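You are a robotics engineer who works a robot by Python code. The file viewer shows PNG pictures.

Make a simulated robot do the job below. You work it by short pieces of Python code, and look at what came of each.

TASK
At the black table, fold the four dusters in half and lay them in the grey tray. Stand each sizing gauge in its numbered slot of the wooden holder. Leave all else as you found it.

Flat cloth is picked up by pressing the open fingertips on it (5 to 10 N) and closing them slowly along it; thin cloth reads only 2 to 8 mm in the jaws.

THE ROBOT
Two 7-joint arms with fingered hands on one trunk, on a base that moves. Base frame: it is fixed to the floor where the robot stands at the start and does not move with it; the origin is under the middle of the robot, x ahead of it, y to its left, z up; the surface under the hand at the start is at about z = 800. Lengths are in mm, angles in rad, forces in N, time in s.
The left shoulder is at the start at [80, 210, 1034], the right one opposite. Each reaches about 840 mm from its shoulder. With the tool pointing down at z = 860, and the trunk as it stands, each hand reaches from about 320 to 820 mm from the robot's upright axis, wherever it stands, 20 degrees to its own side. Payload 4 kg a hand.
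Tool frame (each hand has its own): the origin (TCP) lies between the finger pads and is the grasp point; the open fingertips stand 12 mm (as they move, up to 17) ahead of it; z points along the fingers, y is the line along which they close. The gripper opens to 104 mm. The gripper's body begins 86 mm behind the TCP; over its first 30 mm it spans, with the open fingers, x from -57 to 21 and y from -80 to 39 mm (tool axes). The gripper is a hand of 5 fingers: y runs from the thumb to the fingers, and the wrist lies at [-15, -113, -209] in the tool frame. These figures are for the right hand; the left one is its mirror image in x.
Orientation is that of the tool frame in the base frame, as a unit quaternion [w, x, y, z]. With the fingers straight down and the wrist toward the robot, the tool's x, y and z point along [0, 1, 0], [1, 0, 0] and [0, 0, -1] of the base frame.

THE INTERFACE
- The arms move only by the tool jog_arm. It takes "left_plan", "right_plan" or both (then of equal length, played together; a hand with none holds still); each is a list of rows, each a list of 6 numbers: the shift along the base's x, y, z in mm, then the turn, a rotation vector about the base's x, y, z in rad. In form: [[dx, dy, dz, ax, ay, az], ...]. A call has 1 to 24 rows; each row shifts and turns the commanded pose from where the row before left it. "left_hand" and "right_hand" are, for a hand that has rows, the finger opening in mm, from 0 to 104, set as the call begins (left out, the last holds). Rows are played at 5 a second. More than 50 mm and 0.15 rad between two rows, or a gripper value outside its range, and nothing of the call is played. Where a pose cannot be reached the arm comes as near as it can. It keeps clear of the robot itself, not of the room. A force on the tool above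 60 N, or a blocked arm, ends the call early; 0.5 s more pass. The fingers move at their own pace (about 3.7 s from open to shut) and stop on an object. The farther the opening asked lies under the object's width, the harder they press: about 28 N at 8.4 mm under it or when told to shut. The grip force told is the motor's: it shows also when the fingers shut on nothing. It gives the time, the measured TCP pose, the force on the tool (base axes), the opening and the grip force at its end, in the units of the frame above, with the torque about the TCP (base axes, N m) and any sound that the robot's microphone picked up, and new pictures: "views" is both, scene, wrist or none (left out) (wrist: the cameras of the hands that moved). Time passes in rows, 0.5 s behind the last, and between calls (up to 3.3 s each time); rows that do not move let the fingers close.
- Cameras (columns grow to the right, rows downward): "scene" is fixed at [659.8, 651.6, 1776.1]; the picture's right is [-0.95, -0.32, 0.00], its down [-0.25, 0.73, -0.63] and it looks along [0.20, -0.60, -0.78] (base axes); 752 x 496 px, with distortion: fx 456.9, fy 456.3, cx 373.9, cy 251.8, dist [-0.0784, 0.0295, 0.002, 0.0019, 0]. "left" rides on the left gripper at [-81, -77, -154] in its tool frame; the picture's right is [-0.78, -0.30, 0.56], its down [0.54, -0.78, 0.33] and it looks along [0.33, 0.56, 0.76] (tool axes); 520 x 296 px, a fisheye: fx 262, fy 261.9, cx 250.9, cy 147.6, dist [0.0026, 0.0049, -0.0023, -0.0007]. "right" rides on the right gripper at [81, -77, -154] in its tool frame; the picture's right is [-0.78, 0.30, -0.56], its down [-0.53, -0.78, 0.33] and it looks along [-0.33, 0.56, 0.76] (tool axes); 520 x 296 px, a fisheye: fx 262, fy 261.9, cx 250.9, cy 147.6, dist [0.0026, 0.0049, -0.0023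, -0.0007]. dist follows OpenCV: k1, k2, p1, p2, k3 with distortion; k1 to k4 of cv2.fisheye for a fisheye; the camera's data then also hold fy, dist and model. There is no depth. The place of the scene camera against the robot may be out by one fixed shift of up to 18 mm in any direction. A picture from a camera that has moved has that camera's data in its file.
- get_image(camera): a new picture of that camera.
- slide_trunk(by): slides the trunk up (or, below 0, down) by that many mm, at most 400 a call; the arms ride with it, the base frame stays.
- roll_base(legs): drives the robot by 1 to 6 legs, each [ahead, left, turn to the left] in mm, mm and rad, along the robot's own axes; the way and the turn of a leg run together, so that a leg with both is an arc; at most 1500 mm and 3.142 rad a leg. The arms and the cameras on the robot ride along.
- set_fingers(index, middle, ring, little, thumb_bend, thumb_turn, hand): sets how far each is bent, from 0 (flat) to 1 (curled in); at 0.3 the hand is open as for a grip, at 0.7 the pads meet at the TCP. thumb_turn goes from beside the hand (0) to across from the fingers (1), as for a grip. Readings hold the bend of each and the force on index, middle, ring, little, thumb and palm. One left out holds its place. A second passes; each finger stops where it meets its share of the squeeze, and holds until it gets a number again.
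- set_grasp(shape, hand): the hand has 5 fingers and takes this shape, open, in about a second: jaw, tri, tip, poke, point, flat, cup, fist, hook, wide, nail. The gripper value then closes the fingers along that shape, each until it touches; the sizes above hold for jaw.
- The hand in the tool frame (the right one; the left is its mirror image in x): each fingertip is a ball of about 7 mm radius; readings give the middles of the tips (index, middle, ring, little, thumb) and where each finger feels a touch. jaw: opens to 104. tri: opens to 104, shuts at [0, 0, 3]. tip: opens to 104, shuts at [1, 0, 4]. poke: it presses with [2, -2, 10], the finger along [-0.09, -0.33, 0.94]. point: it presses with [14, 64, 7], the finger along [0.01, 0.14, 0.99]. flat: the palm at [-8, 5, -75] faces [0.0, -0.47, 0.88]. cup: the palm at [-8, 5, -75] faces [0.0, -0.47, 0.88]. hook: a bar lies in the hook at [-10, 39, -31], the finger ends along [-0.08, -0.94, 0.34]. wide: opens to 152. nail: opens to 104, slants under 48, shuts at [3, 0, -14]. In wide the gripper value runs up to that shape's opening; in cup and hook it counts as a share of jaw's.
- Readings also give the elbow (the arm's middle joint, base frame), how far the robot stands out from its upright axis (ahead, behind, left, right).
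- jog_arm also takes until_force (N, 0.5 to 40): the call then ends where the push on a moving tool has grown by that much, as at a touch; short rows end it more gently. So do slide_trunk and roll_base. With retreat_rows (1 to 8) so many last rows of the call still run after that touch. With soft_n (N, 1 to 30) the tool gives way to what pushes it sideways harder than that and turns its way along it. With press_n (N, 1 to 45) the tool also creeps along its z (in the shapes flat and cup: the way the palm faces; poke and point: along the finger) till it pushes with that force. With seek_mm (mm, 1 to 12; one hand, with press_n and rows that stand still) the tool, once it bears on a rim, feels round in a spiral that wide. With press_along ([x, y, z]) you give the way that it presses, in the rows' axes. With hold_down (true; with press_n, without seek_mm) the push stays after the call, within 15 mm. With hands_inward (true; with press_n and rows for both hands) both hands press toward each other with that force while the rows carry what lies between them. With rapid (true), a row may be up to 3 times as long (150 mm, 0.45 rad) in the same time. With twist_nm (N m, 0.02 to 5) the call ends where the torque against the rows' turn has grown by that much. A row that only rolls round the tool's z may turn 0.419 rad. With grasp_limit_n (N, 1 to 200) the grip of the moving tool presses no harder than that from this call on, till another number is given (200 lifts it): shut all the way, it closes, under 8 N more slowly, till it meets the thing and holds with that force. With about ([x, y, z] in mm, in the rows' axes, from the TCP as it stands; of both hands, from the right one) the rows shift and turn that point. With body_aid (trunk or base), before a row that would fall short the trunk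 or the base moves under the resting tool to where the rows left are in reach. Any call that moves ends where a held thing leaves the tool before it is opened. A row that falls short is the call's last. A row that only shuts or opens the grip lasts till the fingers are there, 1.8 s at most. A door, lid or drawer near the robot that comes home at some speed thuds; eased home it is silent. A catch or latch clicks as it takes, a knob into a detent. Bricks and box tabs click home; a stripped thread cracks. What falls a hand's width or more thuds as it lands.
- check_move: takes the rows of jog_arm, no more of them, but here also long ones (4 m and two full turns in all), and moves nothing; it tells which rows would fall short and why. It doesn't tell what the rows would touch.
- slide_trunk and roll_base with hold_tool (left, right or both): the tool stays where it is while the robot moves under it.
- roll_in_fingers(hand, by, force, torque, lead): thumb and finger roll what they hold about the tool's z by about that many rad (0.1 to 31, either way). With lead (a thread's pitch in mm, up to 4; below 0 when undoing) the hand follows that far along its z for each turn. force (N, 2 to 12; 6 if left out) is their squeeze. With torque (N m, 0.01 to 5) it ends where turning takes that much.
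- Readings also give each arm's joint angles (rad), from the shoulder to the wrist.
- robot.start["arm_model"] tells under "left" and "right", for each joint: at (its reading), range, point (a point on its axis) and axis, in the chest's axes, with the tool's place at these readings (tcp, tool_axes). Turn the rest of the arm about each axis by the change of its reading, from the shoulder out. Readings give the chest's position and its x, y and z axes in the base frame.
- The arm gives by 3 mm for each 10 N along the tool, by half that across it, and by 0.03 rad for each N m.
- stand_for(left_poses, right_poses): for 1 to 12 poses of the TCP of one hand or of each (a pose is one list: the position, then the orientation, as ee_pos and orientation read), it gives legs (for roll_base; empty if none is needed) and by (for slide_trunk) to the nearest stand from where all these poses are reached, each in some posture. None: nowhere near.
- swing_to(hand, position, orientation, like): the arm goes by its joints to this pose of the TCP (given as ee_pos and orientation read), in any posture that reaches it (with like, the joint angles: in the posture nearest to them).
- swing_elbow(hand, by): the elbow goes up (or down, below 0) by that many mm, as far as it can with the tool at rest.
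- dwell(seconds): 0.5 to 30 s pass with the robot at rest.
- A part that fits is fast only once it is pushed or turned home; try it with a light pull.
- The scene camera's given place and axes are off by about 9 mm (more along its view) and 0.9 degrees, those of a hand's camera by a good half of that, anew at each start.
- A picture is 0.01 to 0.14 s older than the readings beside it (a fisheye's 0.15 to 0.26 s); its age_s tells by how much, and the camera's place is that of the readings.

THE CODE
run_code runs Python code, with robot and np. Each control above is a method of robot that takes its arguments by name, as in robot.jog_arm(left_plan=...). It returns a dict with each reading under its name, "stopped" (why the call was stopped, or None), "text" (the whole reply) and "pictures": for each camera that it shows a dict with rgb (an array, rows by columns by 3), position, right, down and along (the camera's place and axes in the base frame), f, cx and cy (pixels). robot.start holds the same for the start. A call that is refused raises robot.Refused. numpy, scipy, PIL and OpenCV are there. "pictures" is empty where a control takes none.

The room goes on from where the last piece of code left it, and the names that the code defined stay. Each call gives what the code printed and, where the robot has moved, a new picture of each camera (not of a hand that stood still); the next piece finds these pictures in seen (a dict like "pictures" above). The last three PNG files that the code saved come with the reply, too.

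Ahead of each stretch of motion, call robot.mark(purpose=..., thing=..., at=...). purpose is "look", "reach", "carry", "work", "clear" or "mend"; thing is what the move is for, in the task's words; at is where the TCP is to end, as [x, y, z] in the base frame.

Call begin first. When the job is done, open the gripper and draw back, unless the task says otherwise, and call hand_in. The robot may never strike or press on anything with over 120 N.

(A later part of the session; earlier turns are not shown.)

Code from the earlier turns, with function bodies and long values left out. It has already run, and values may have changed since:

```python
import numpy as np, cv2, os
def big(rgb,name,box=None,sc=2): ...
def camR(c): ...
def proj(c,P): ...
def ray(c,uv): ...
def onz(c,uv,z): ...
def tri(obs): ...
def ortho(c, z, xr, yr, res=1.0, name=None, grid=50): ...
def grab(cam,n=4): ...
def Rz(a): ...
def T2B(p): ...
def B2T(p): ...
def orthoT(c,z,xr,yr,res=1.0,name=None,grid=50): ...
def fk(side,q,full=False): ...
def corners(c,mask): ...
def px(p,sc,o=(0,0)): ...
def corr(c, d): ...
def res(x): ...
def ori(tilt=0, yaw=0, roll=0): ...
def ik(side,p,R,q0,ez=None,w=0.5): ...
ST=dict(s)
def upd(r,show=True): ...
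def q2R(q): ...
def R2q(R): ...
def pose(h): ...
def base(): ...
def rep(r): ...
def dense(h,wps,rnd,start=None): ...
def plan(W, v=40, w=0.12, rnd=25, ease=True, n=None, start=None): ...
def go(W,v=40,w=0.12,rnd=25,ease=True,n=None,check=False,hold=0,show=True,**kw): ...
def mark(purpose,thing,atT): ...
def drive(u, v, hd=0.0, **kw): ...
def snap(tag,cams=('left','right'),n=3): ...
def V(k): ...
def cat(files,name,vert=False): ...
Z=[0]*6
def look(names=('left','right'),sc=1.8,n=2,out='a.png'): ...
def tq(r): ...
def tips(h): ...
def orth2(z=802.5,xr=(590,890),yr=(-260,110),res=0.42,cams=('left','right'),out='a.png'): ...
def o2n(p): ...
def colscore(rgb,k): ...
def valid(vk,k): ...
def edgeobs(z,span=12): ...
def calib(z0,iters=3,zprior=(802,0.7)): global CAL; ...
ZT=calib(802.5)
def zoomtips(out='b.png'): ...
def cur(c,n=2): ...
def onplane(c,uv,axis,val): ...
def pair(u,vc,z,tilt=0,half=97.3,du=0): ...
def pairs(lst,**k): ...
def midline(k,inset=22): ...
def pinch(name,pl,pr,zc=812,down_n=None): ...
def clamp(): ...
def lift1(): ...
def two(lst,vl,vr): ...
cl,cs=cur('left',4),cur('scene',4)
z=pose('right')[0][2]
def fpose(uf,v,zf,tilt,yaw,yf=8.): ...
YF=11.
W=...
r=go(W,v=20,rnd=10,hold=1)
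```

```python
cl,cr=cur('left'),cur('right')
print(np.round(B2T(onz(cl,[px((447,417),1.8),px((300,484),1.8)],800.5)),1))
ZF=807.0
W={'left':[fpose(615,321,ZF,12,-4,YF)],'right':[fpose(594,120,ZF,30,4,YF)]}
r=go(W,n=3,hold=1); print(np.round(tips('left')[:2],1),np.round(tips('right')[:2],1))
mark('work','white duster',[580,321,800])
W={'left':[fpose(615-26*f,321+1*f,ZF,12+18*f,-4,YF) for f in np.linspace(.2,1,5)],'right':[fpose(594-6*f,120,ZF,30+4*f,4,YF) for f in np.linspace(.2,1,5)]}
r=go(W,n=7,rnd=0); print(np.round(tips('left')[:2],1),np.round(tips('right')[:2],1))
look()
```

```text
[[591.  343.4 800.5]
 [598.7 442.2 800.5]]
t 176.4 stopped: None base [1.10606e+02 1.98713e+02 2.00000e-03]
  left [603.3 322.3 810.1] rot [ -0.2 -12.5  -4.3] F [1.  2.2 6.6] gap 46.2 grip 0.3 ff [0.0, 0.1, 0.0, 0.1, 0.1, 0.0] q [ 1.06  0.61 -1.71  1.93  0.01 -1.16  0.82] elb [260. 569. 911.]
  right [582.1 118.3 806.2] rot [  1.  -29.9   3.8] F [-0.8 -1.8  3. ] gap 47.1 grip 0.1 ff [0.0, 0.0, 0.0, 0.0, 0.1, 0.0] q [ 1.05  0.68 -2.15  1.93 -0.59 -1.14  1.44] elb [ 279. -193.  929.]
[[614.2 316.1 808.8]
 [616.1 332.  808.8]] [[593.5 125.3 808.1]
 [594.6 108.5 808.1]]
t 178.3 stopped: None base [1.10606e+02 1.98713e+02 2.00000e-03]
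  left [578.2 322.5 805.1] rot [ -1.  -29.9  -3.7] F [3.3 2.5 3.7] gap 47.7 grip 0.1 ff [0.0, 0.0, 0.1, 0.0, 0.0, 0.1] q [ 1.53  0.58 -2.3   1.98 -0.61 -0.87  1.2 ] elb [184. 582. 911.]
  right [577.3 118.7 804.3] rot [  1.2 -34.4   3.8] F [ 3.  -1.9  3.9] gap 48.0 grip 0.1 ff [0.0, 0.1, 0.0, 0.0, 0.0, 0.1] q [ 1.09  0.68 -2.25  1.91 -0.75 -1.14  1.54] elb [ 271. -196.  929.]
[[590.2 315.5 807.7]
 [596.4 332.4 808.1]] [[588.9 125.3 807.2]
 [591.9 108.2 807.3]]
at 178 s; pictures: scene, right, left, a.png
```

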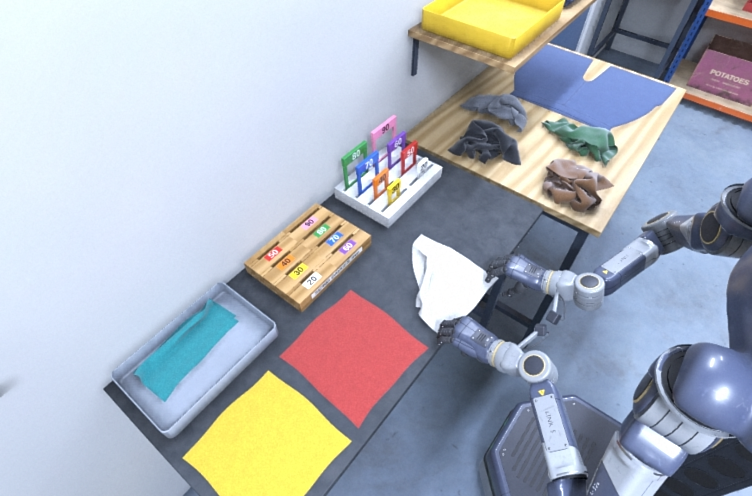

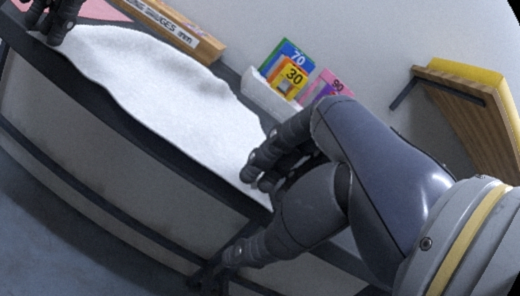

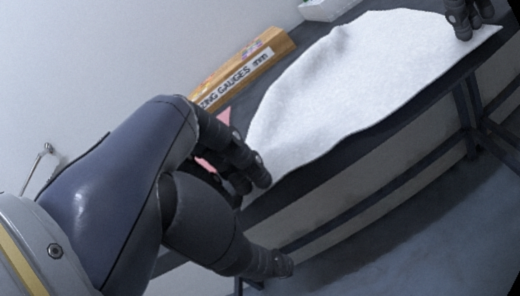

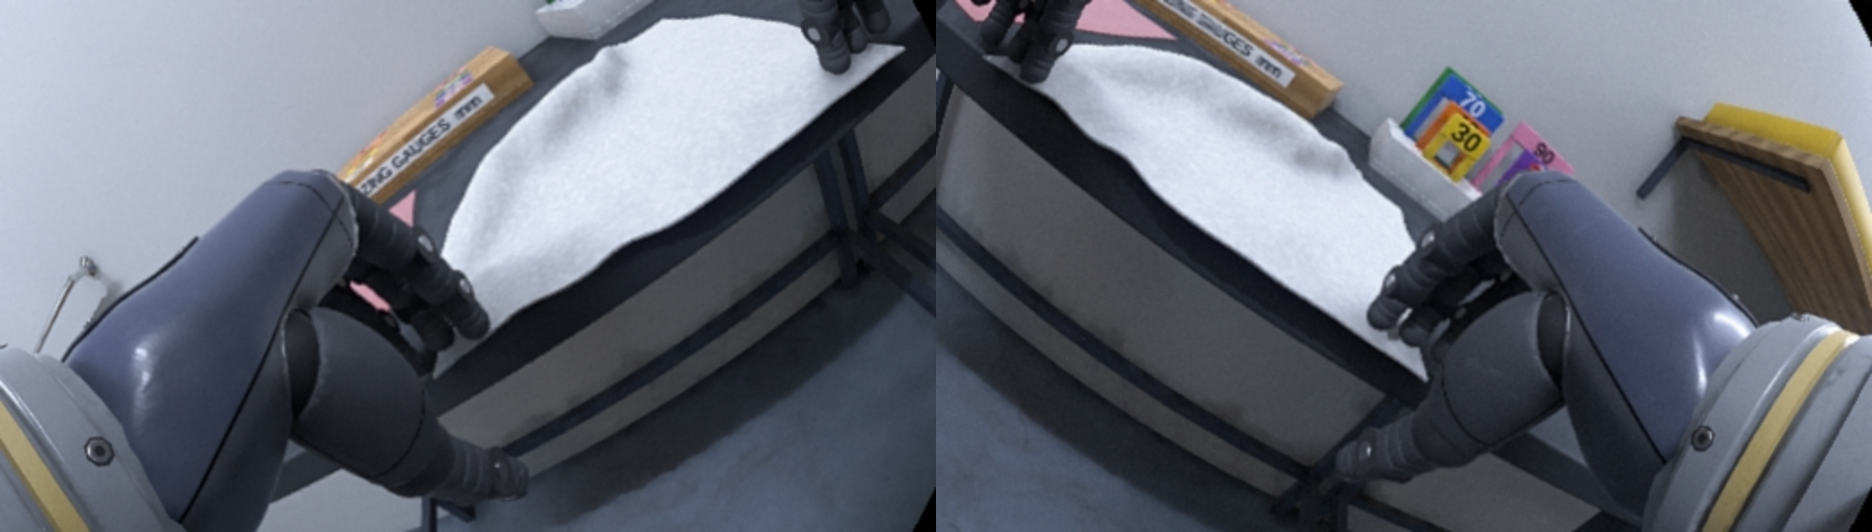

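```python
cl,cr,cs=cur('left',4),cur('right',4),cur('scene',4)
for n_,a,b in(('FL',(436,378),(48,58)),('FR',(904,46),(491,381))):
    P,e=tri([(cl,px(a,1.8)),(cr,px(b,1.8))]); print(n_,np.round(B2T(P)),e)
big(cl['rgb'],'_1.png',(200,120,340,260),6); big(cr['rgb'],'_2.png',(0,0,130,120),7); cat(['_1.png','_2.png'],'a.png')
orthoT(cs,802,(520,820),(20,390),0.5,'b.png')
```

```text
FL [583. 340. 799.] [array([-0.2, -1.2]), array([-1. ,  0.5])]
FR [570.  99. 803.] [array([-0.2, -0.6]), array([-0.5,  0.4])]
at 178 s; pictures: a.png, b.png
```

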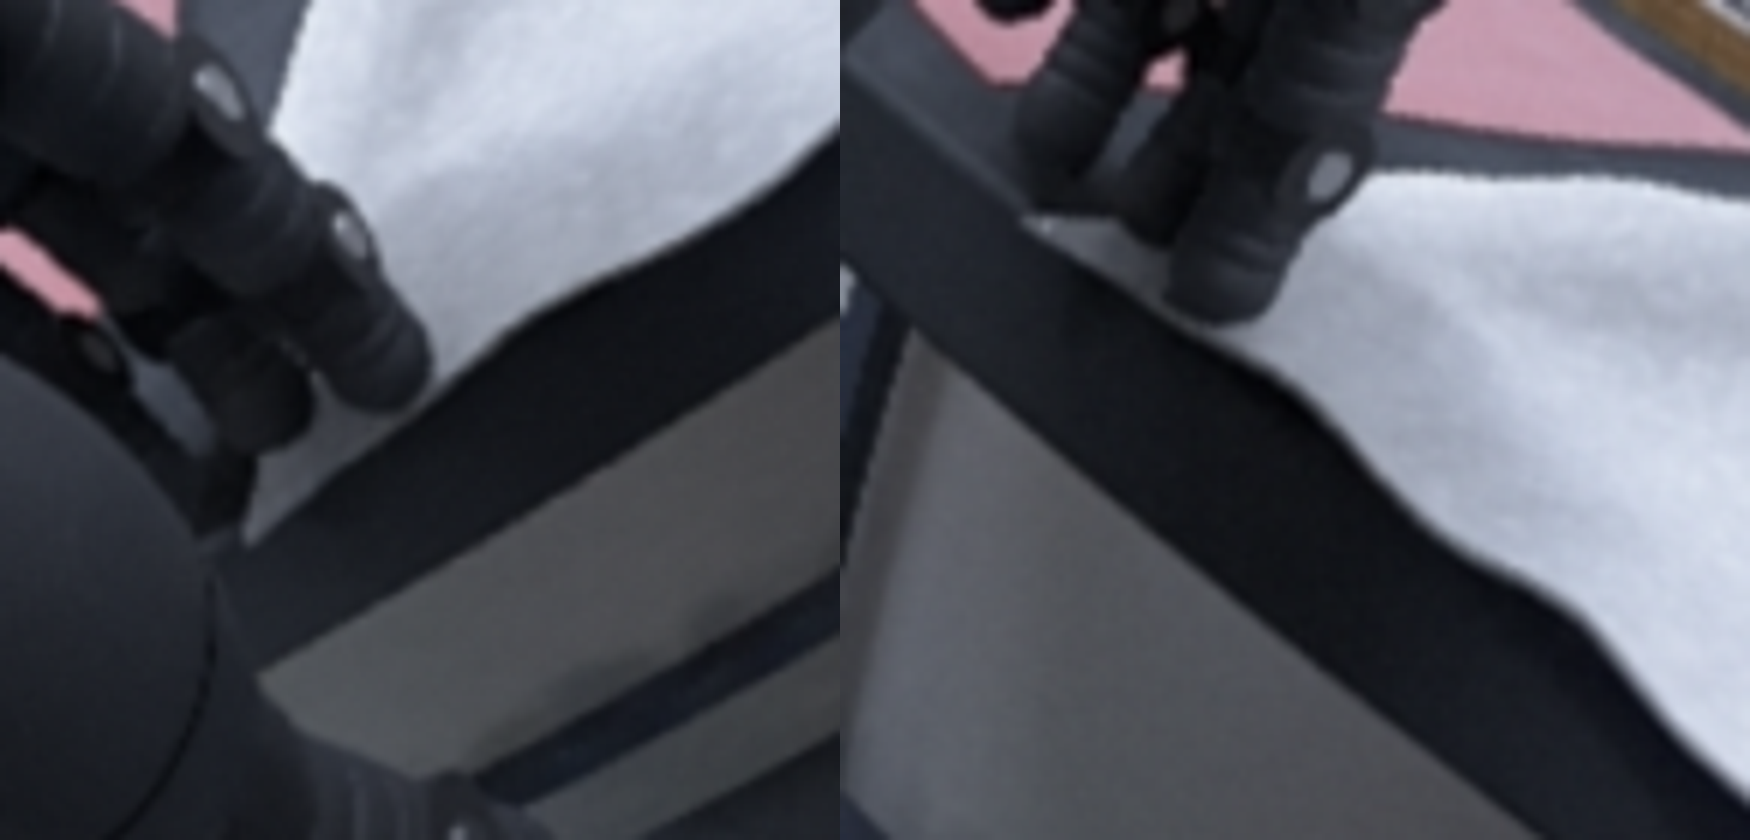

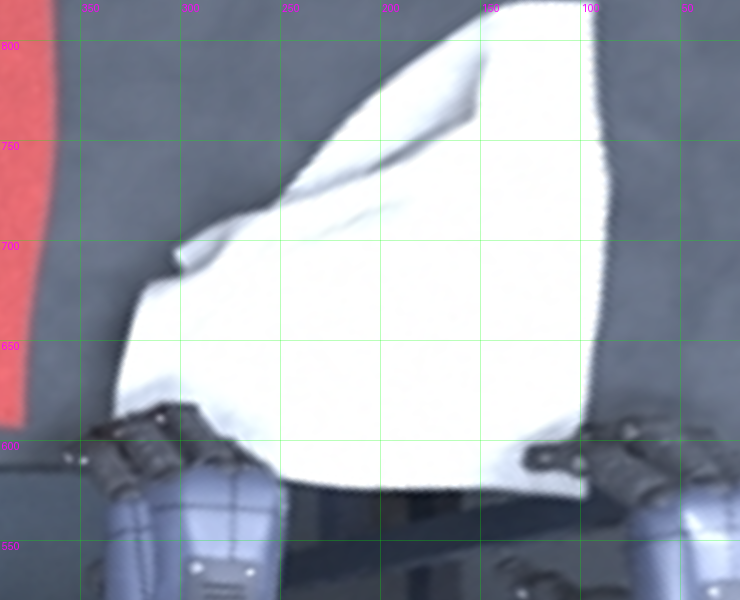

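```python
mark('mend','white duster',[576,320,803])
W={'left':[fpose(592,320,816,28,-4,YF),fpose(608,319,816,24,-4,YF),fpose(608,319,807,24,-4,YF)],'right':[fpose(590,120,814,32,4,YF),fpose(597,120,814,30,4,YF),fpose(597,120,807,30,4,YF)]}
r=go(W,n=6,rnd=3)
r=upd(robot.jog_arm(left_plan=[Z]*5,right_plan=[Z]*5,press_n=9,press_along=[0,0,-1])); print(np.round(tips('left')[:2],1),np.round(tips('right')[:2],1))
def rows(d,n): return [[float(a) for a in np.r_[T2B(np.array(d,float)/n),0,0,0]]]*n
r=upd(robot.jog_arm(left_plan=rows([-21,0,0],5),right_plan=rows([-10,0,0],5),press_n=9,press_along=[0,0,-1])); print(np.round(tips('left')[:2],1),np.round(tips('right')[:2],1))
look()
```

```text
t 179.7 stopped: None base [1.10606e+02 1.98713e+02 2.00000e-03]
  left [595.2 319.9 807.7] rot [ -0.9 -24.2  -3.9] F [-1.4 -0.7  6.3] gap 46.5 grip 0.0 ff [0.0, 0.0, 0.0, 0.1, 0.0, 0.0] q [ 1.36  0.54 -2.05  1.96 -0.35 -0.94  0.98] elb [208. 568. 902.]
  right [584.4 120.2 805.9] rot [  1.2 -30.2   4.2] F [-1.4  1.3  7. ] gap 47.1 grip 0.1 ff [0.0, 0.0, 0.0, 0.1, 0.1, 0.0] q [ 1.05  0.68 -2.14  1.92 -0.6  -1.12  1.43] elb [ 279. -192.  928.]
t 181.2 stopped: None base [1.10606e+02 1.98713e+02 2.00000e-03]
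  left [595.5 319.7 807.2] rot [ -0.7 -24.2  -3.9] F [-1.9  0.2  8.9] gap 46.5 grip 0.0 ff [0.0, 0.0, 0.1, 0.0, 0.1, 0.1] q [ 1.36  0.53 -2.05  1.96 -0.35 -0.94  0.98] elb [209. 568. 901.]
  right [584.4 120.2 805.4] rot [  1.1 -30.4   4.1] F [-1.5  0.5  9.2] gap 47.4 grip 0.1 ff [0.0, 0.0, 0.1, 0.0, 0.1, 0.1] q [ 1.05  0.68 -2.14  1.92 -0.6  -1.12  1.44] elb [ 277. -192.  928.]
[[606.9 312.9 808.5]
 [608.9 330.1 808.3]] [[595.8 127.4 807.9]
 [597.9 110.  808.2]]
t 182.7 stopped: None base [1.10735e+02 1.98654e+02 2.00000e-03]
  left [576.8 320.  805.7] rot [ -0.8 -24.3  -3.8] F [5.1 0.3 8.1] gap 51.0 grip 0.1 ff [0.0, 0.0, 0.0, 0.0, 0.0, 0.0] q [ 1.44  0.56 -2.18  2.01 -0.41 -0.95  1.04] elb [198. 578. 907.]
  right [577.1 119.8 804.5] rot [  1.2 -30.4   4. ] F [ 4.9 -1.6  8.3] gap 50.1 grip 0.1 ff [0.1, 0.1, 0.1, 0.0, 0.0, 0.0] q [ 1.07  0.68 -2.18  1.94 -0.63 -1.14  1.46] elb [ 275. -194.  928.]
[[591.5 311.4 807. ]
 [598.8 329.8 808.3]] [[591.8 127.6 807.2]
 [594.9 110.2 807.9]]
at 183 s; pictures: scene, right, left, a.png
```

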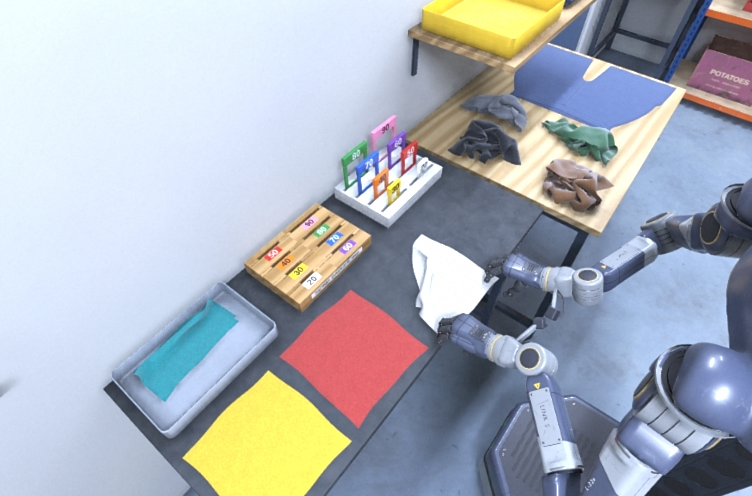

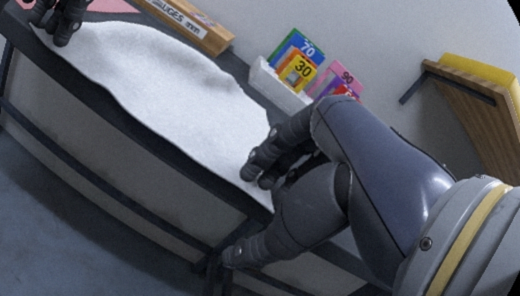

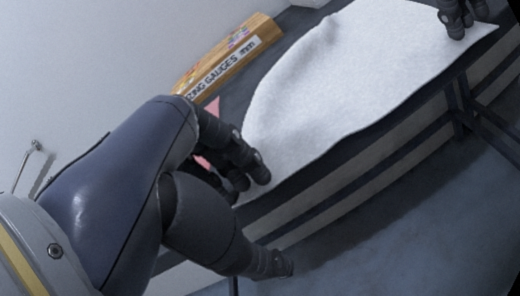

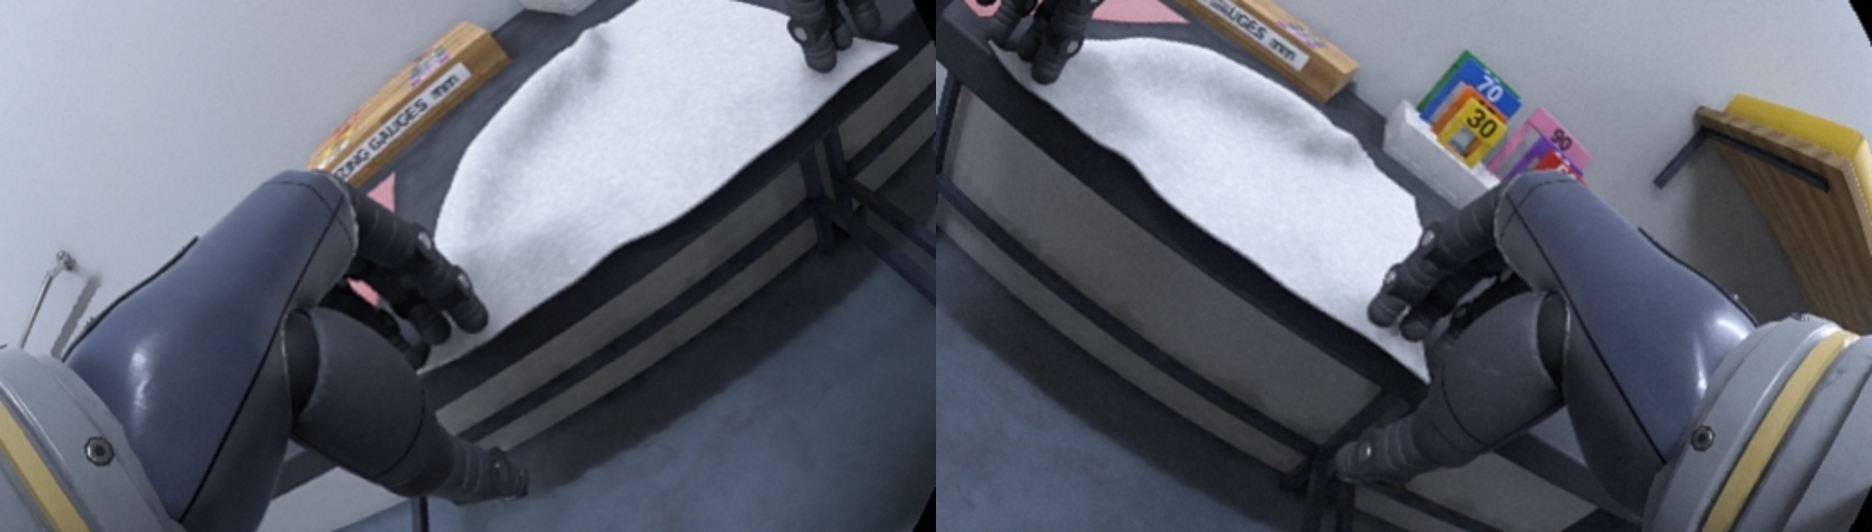

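```python
cl,cr,cs=cur('left',4),cur('right',4),cur('scene',4)
for n_,a,b in(('FL',(421,372),(53,42)),('FR',(899,44),(492,381))):
    P,e=tri([(cl,px(a,1.8)),(cr,px(b,1.8))]); print(n_,np.round(B2T(P)),e)
big(cl['rgb'],'_1.png',(200,120,340,260),6); big(cr['rgb'],'_2.png',(0,0,130,120),7); cat(['_1.png','_2.png'],'a.png')
print(np.round(tips('left'),1),np.round(tips('right'),1))
```

```text
FL [577. 338. 809.] [array([-0.1, -0.7]), array([-0.6,  0.2])]
FR [566. 102. 807.] [array([-0.1, -0.3]), array([-0.3,  0.2])]
[[591.5 311.4 807. ]
 [598.8 329.8 808.3]
 [588.8 347.2 810.2]
 [588.1 361.8 822.2]
 [532.8 324.4 782.3]] [[591.8 127.6 807.2]
 [594.9 110.2 807.9]
 [588.7  93.  810. ]
 [586.7  77.2 822.6]
 [536.5 114.2 775.9]]
at 183 s; pictures: a.png
```

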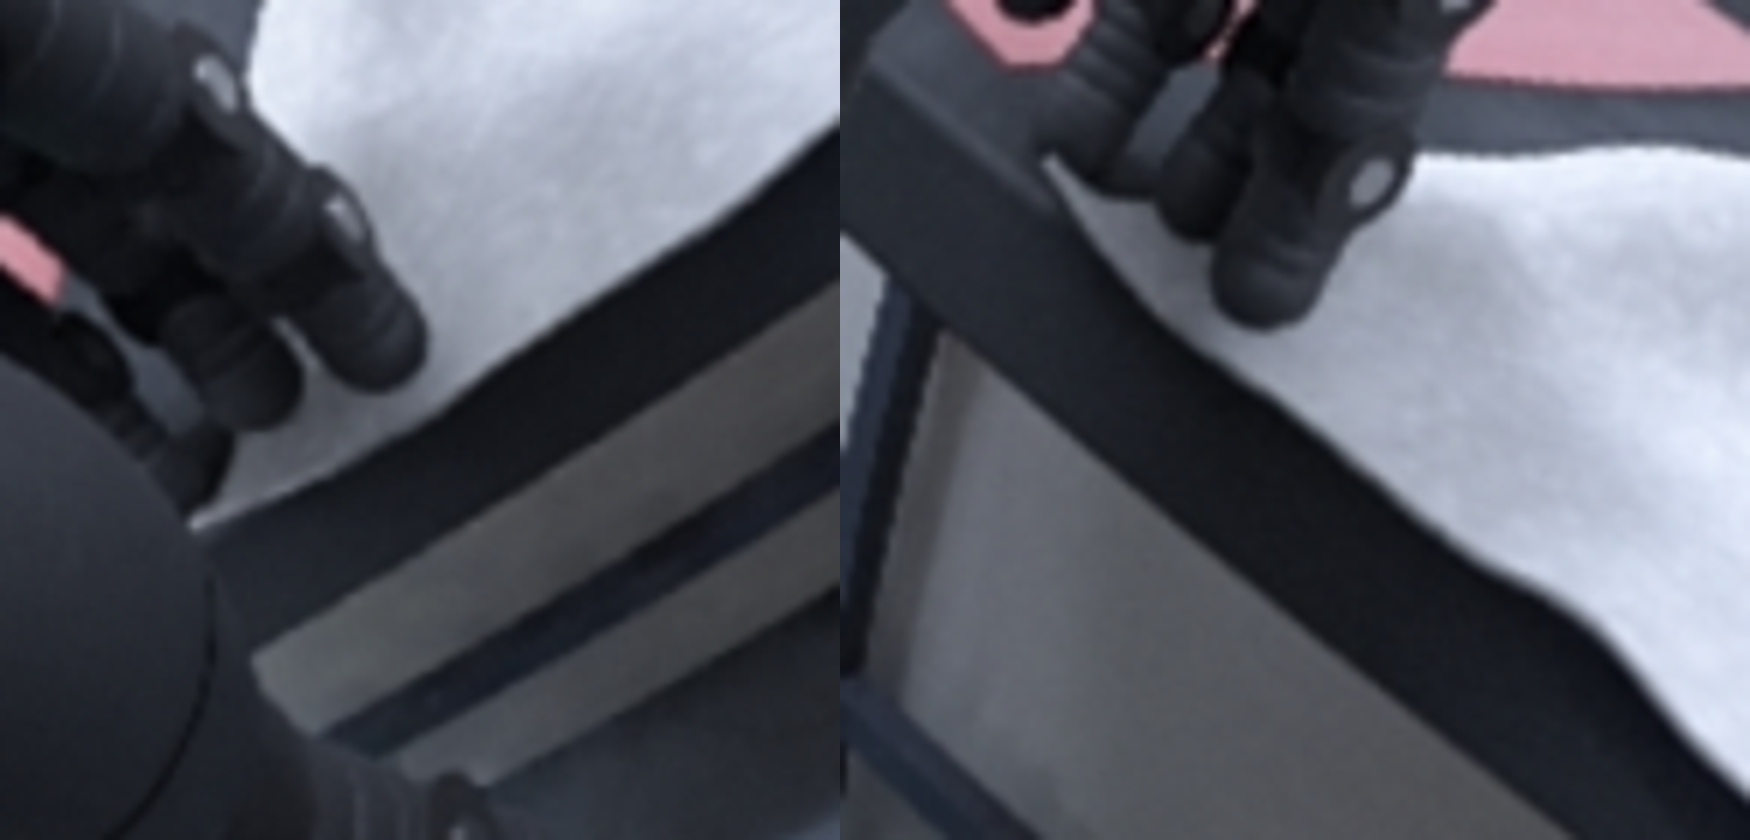

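```python
r=upd(robot.jog_arm(left_plan=rows([-13,0,0],4),right_plan=rows([-4,0,0],4))); print(np.round(tips('left')[:2],1),np.round(tips('right')[:2],1))
W={'left':[fpose(577,320,816,28,-4,YF),fpose(584,320,816,40,-4,YF),fpose(588,320,812,50,-4,YF)],'right':[fpose(584,120,816,32,4,YF),fpose(586,120,816,42,4,YF),fpose(587,120,812,50,4,YF)]}
mark('reach','white duster',[579,320,806])
r=go(W,n=8,rnd=3,hold=1); print(np.round(tips('left'),1),np.round(tips('right'),1))
look()
```

```text
t 184.0 stopped: None base [1.10606e+02 1.98713e+02 2.00000e-03]
  left [563.4 319.8 804.9] rot [ -0.7 -24.2  -3.9] F [2.9 0.4 6.1] gap 46.5 grip 0.0 ff [0.0, 0.0, 0.1, 0.0, 0.0, 0.0] q [ 1.48  0.59 -2.25  2.04 -0.44 -0.97  1.08] elb [193. 584. 912.]
  right [572.8 119.5 804.3] rot [  1.2 -30.4   4. ] F [ 4.  -1.7  5.5] gap 50.7 grip 0.1 ff [0.0, 0.1, 0.0, 0.0, 0.1, 0.0] q [ 1.08  0.68 -2.2   1.94 -0.64 -1.15  1.46] elb [ 273. -195.  929.]
[[574.8 313.7 806.2]
 [590.7 330.  807.8]] [[587.7 126.9 806.9]
 [592.5 108.9 808. ]]
t 186.0 stopped: None base [1.10606e+02 1.98713e+02 2.00000e-03]
  left [576.1 320.5 803.7] rot [ -2.  -49.6  -3.7] F [0.  1.1 0.9] gap 46.5 grip 0.0 ff [0.0, 0.0, 0.1, 0.0, 0.0, 0.1] q [ 1.47  0.67 -2.52  1.8  -1.34 -0.98  1.92] elb [201. 605. 930.]
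  right [575.6 119.7 803. ] rot [  1.7 -49.4   4. ] F [0.9 1.2 1.8] gap 46.8 grip 0.1 ff [0.0, 0.0, 0.0, 0.1, 0.1, 0.1] q [ 1.12  0.66 -2.42  1.76 -1.19 -1.21  1.87] elb [ 268. -194.  927.]
[[585.8 314.5 810. ]
 [585.9 329.5 809.3]
 [585.4 347.9 812. ]
 [579.8 362.9 822. ]
 [546.4 323.8 763.6]] [[585.9 126.2 808.9]
 [586.6 109.4 808.7]
 [584.9  92.7 811.4]
 [578.9  76.7 822.4]
 [546.4 114.7 762.6]]
at 186 s; pictures: scene, right, left, a.png
```

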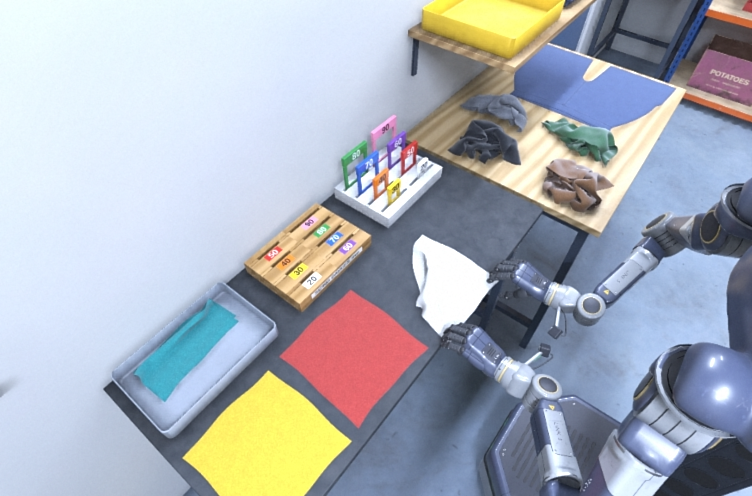

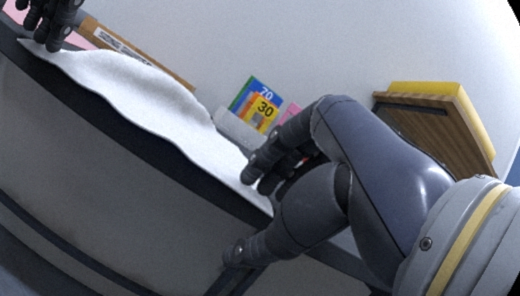

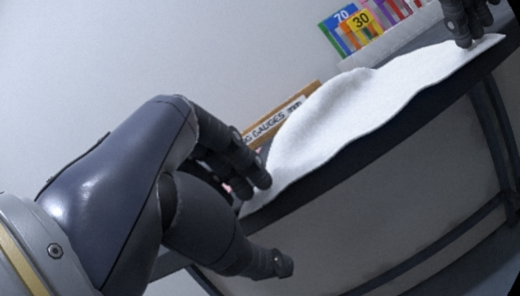

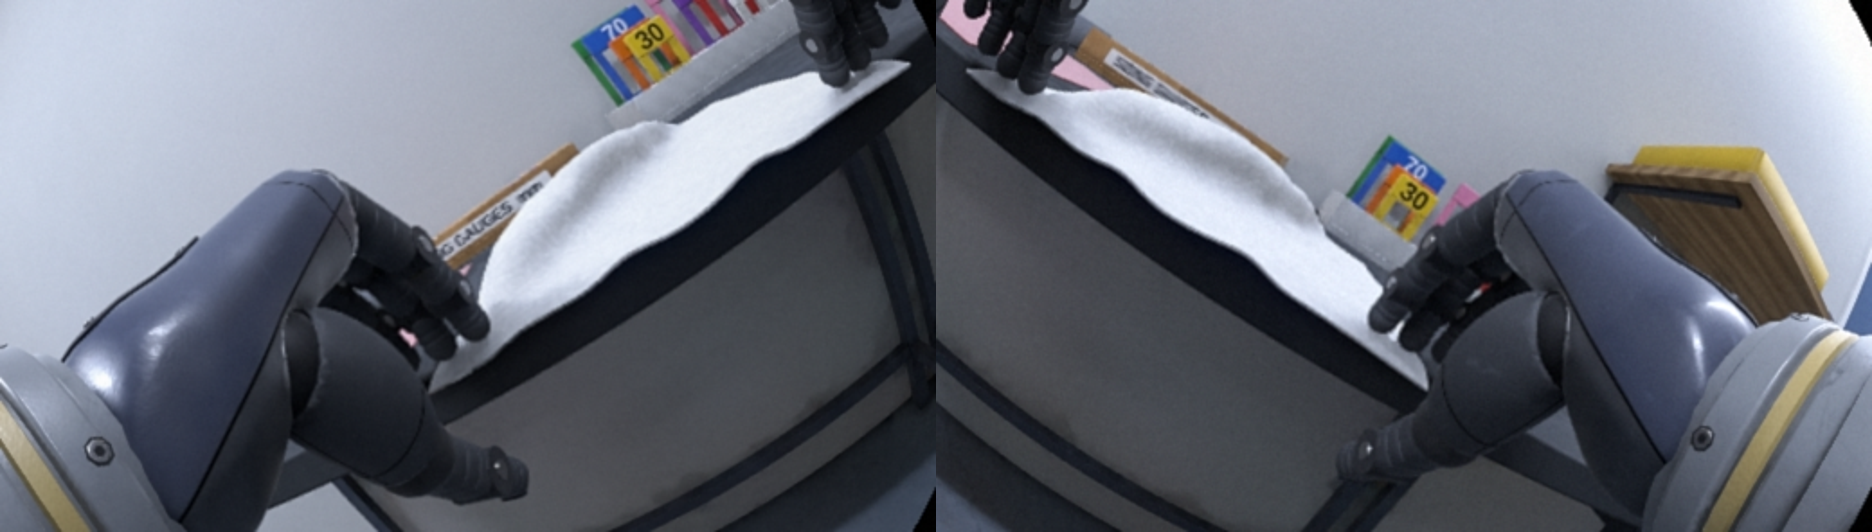

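```python
cl,cr=cur('left'),cur('right')
for n_,a,b in(('FL',(429,393),(30,69)),('FR',(910,62),(492,391))):
    P,e=tri([(cl,px(a,1.8)),(cr,px(b,1.8))]); print(n_,np.round(B2T(P)),e)
for h in('left','right'):
    r=upd(robot.set_fingers(thumb_bend=.68,hand=h),False)
r=upd(robot.dwell(seconds=0.6))
print(r['left_fingertips'],r['right_fingertips'],r['left_bend'])
look(); zoomtips()
```

```text
FL [572. 340. 797.] [array([0.1, 0.3]), array([ 0.2, -0.2])]
FR [569.  97. 797.] [array([0.2, 0.3]), array([ 0.2, -0.3])]
t 189.1 stopped: None base [1.10606e+02 1.98713e+02 2.00000e-03]
  left [576.1 320.5 803.7] rot [ -1.9 -49.5  -3.7] F [-0.   1.2  1. ] gap 7.2 grip 0.0 ff [0.1, 0.0, 0.0, 0.0, 0.0, 0.0] q [ 1.47  0.67 -2.52  1.8  -1.34 -0.98  1.92] elb [200. 605. 929.]
  right [575.6 119.5 802.9] rot [  1.7 -49.4   3.9] F [0.9 1.1 1.8] gap 7.5 grip 0.1 ff [0.1, 0.0, 0.0, 0.0, 0.0, 0.0] q [ 1.12  0.66 -2.42  1.76 -1.19 -1.21  1.87] elb [ 268. -194.  927.]
[[-5.3, 11.3, 3.6], [9.7, 10.2, 3.3], [28.0, 11.1, 0.1], [42.5, 14.5, -11.5], [-2.4, -10.9, 2.7]] [[5.7, 11.5, 4.3], [-11.1, 11.0, 4.1], [-27.6, 11.1, 0.1], [-43.2, 14.8, -12.4], [2.2, -11.4, 2.7]] [0.67, 0.67, 0.67, 0.67, 0.67, 1.0]
at 189 s; pictures: scene, right, left, a.png, b.png
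```

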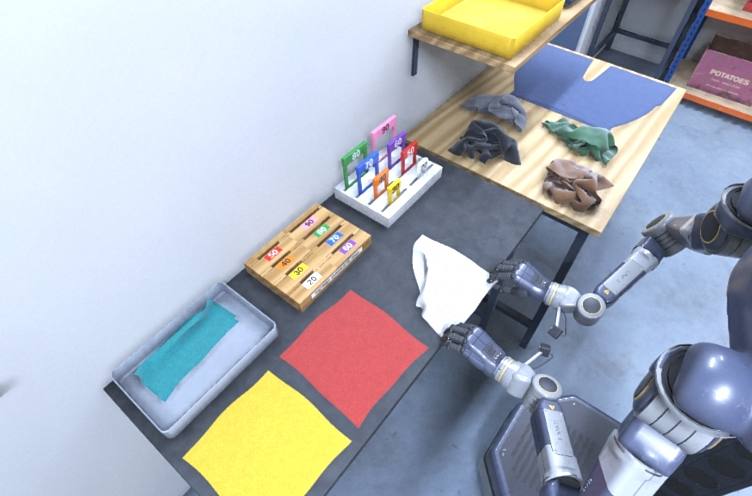

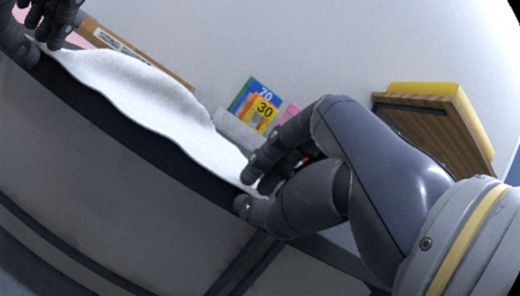

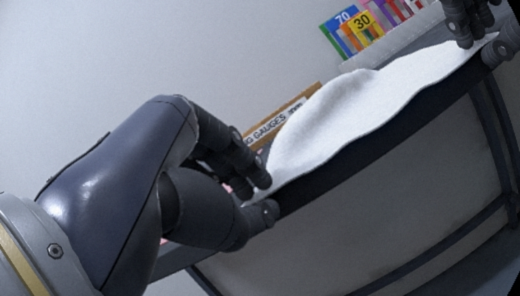

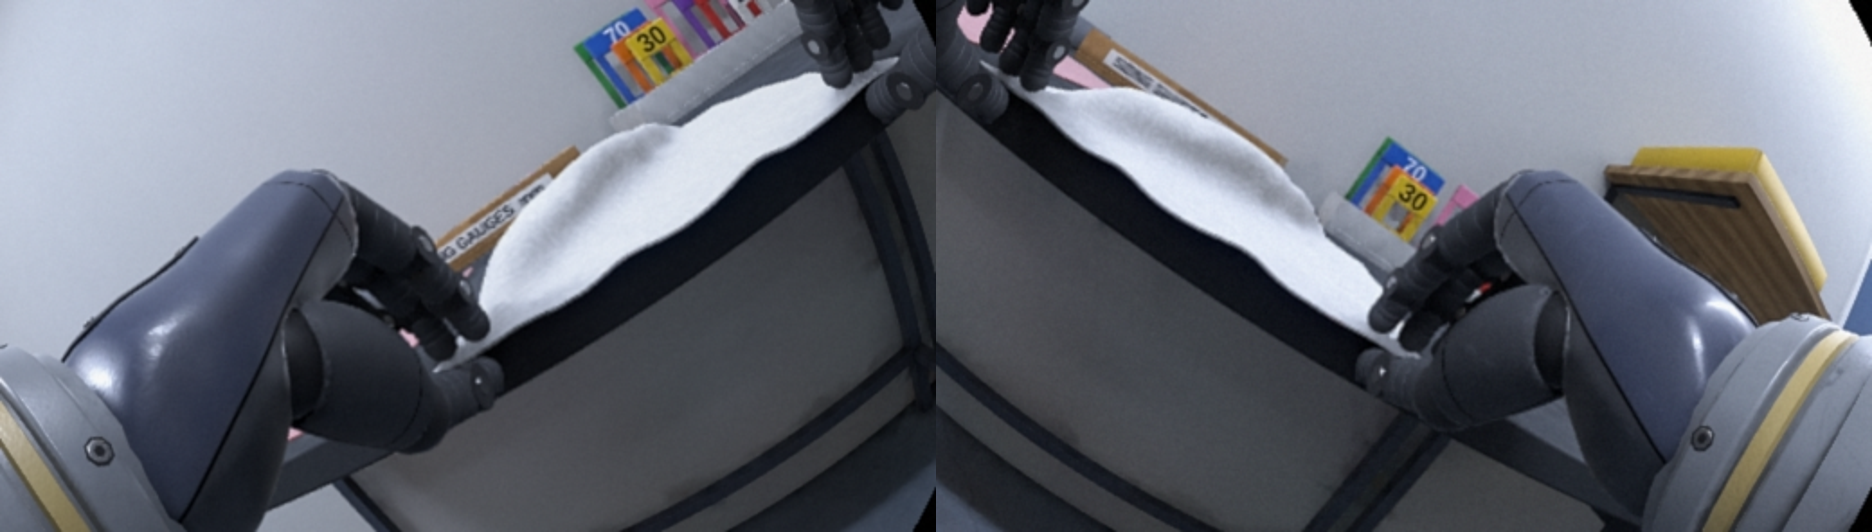

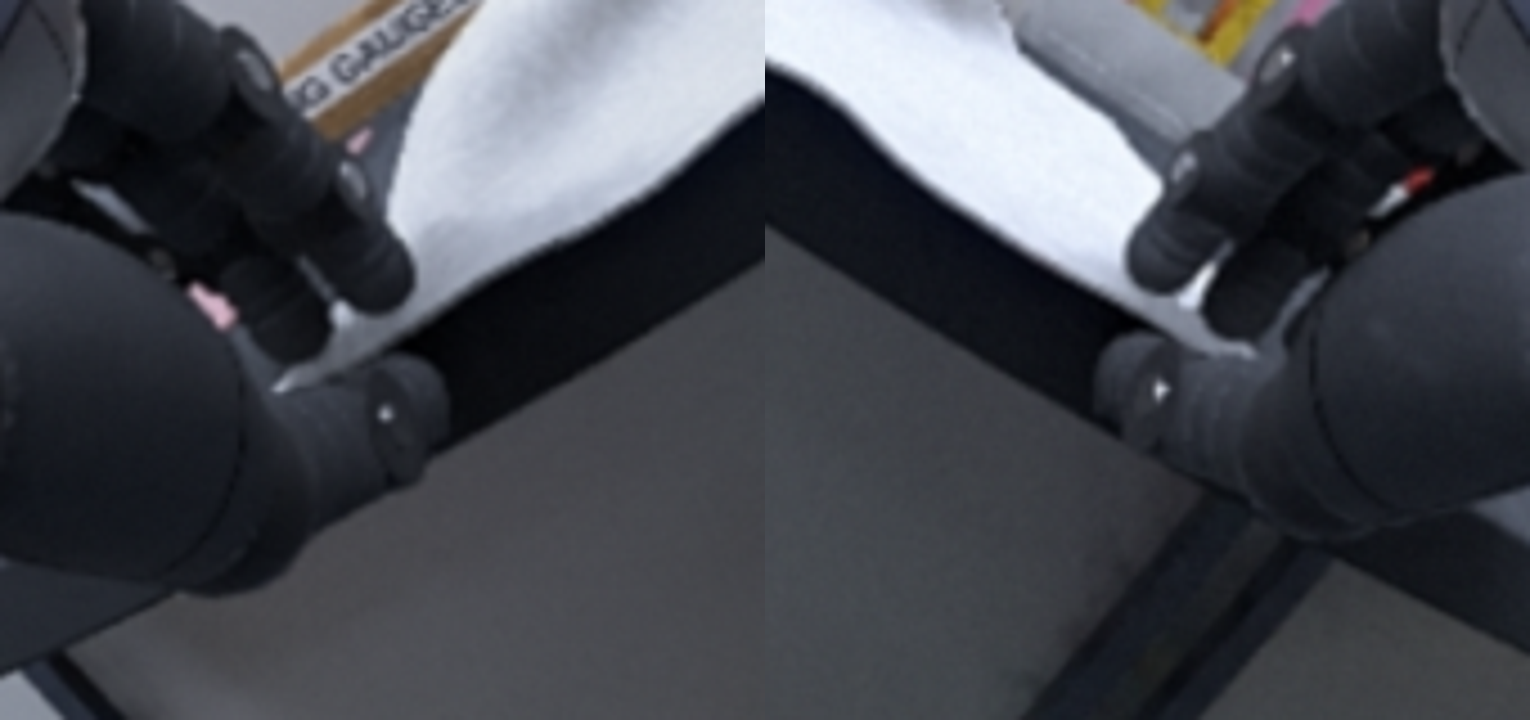

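```python
r=upd(robot.jog_arm(left_plan=rows([1.5,0,4],2)+[Z]*3,right_plan=rows([1.5,0,4],2)+[Z]*3,left_hand=0,right_hand=0,grasp_limit_n=16))
print(r['left_fingertips'],r['right_fingertips'])
mark('work','white duster',[600,320,860])
pl,pr=pose('left')[0],pose('right')[0]
r=go({'left':[([pl[0]+4,pl[1],830],ori(46,-4)),([600,pl[1],862],ori(40,-4))],'right':[([pr[0]+4,pr[1],830],ori(46,4)),([600,pr[1],862],ori(40,4))]},v=12)
print(r['left_fingertips'],r['right_fingertips'])
look()
```

```text
t 190.5 stopped: None base [1.10641e+02 1.98620e+02 2.00000e-03]
  left [577.1 319.4 808.2] rot [ -2.  -49.7  -3.8] F [-2.3 -0.5  1.3] gap 0.0 grip 15.8 ff [0.0, 0.0, 0.0, 0.1, 0.1, 0.0] q [ 1.47  0.67 -2.51  1.81 -1.32 -0.97  1.91] elb [201. 605. 930.]
  right [577.1 119.9 807.7] rot [  1.8 -49.4   4.1] F [-1.1  1.1  4.5] gap 0.0 grip 16.0 ff [0.1, 0.1, 0.0, 0.0, 0.0, 0.0] q [ 1.11  0.66 -2.41  1.77 -1.18 -1.2   1.86] elb [ 269. -195.  927.]
[[-2.4, 6.3, 5.0], [11.6, 2.1, 3.9], [27.6, -0.1, 0.3], [43.4, 1.9, -12.2], [2.5, -5.8, 3.5]] [[1.5, 5.4, 4.1], [-12.7, 5.0, 6.4], [-27.0, -0.3, 0.9], [-43.0, 0.9, -11.6], [-1.4, -6.6, 4.7]]
t 192.4 stopped: None base [1.10606e+02 1.98713e+02 2.00000e-03]
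  left [600.3 320.7 861.2] rot [ -1.3 -39.9  -4. ] F [-2.4  0.7 -2.3] gap 0.0 grip 16.6 ff [0.0, 0.0, 0.2, 0.1, 0.0, 0.0] q [ 1.38  0.67 -2.21  2.03 -0.74 -0.91  1.37] elb [215. 602. 927.]
  right [599.9 119.7 861.7] rot [  1.4 -40.    3.7] F [-0.4  1.1 -0.7] gap 0.0 grip 15.8 ff [0.0, 0.1, 0.0, 0.0, 0.0, 0.1] q [ 1.05  0.68 -2.11  1.98 -0.75 -1.14  1.44] elb [ 276. -192.  927.]
[[-2.4, 6.3, 5.0], [11.6, 2.1, 3.9], [27.6, -0.1, 0.3], [43.4, 1.9, -12.2], [2.5, -5.8, 3.5]] [[1.5, 5.4, 4.1], [-13.1, 2.4, 4.5], [-27.0, -0.3, 0.9], [-43.0, 0.9, -11.6], [-1.7, -4.6, 4.1]]
at 192 s; pictures: scene, right, left, a.png
```

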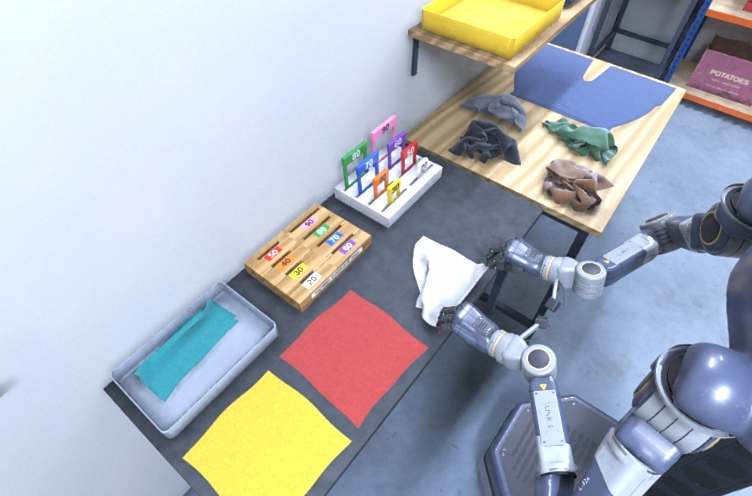

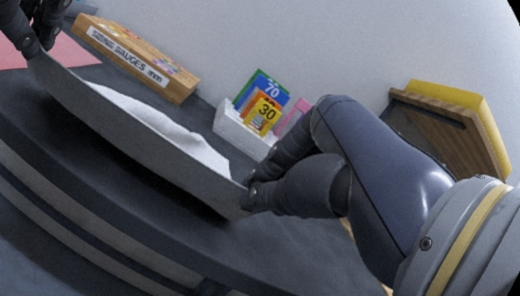

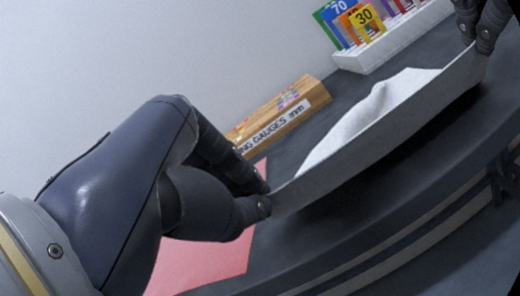

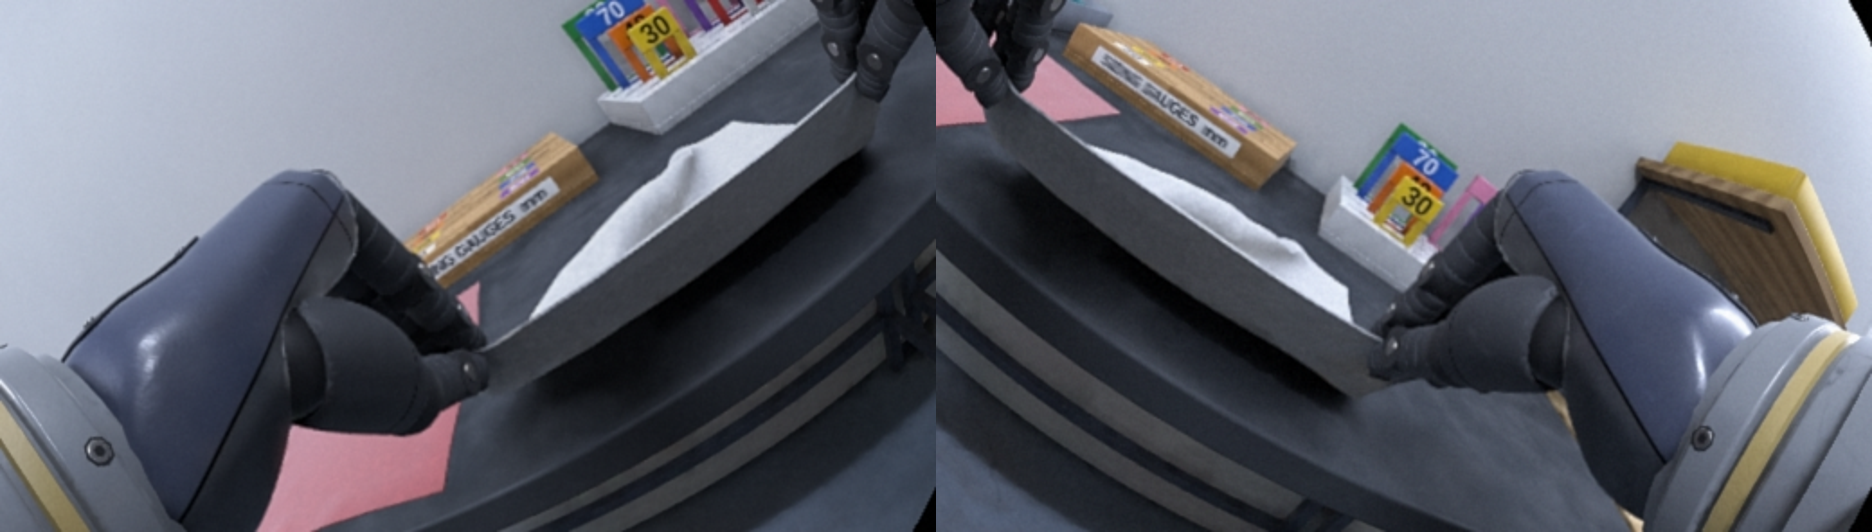

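```python
VW=220.2; HALF=100.6
def pair(u,vc,z,tilt=0,half=97.3,du=0,yaw=4): return (([u+du,vc+half,z],ori(tilt,-yaw)),([u-du,vc-half,z],ori(tilt,yaw)))
mark('carry','white duster',[930,829,1060])
W=pairs([(640,VW,950,34),(655,VW,1075,25)],half=HALF)
go(W,check=True)
r=go(W,v=20)
look()
big(grab('scene',3)['rgb'],'b.png',(380,160,560,350),5)
```

```text
8 rows: every row is in reach
t 195.7 stopped: None base [1.10606e+02 1.98713e+02 2.00000e-03]
  left [ 655.2  321.1 1075. ] rot [ -1.1 -24.9  -4.1] F [-0.9 -1.2 -1.3] gap 0.0 grip 15.5 ff [0.1, 0.2, 0.1, 0.0, 0.0, 0.0] q [ 0.65  1.23 -1.04  2.03  0.5  -1.56  0.86] elb [ 405.  589. 1044.]
  right [ 655.8  120.3 1074.6] rot [  0.8 -25.2   4. ] F [ 0.7 -0.5  0.7] gap 0.0 grip 15.5 ff [0.0, 0.0, 0.0, 0.0, 0.0, 0.0] q [ 0.45  1.21 -1.03  1.98  0.37 -1.66  0.9 ] elb [ 435. -149. 1038.]
at 197 s; pictures: scene, right, left, a.png, b.png
```

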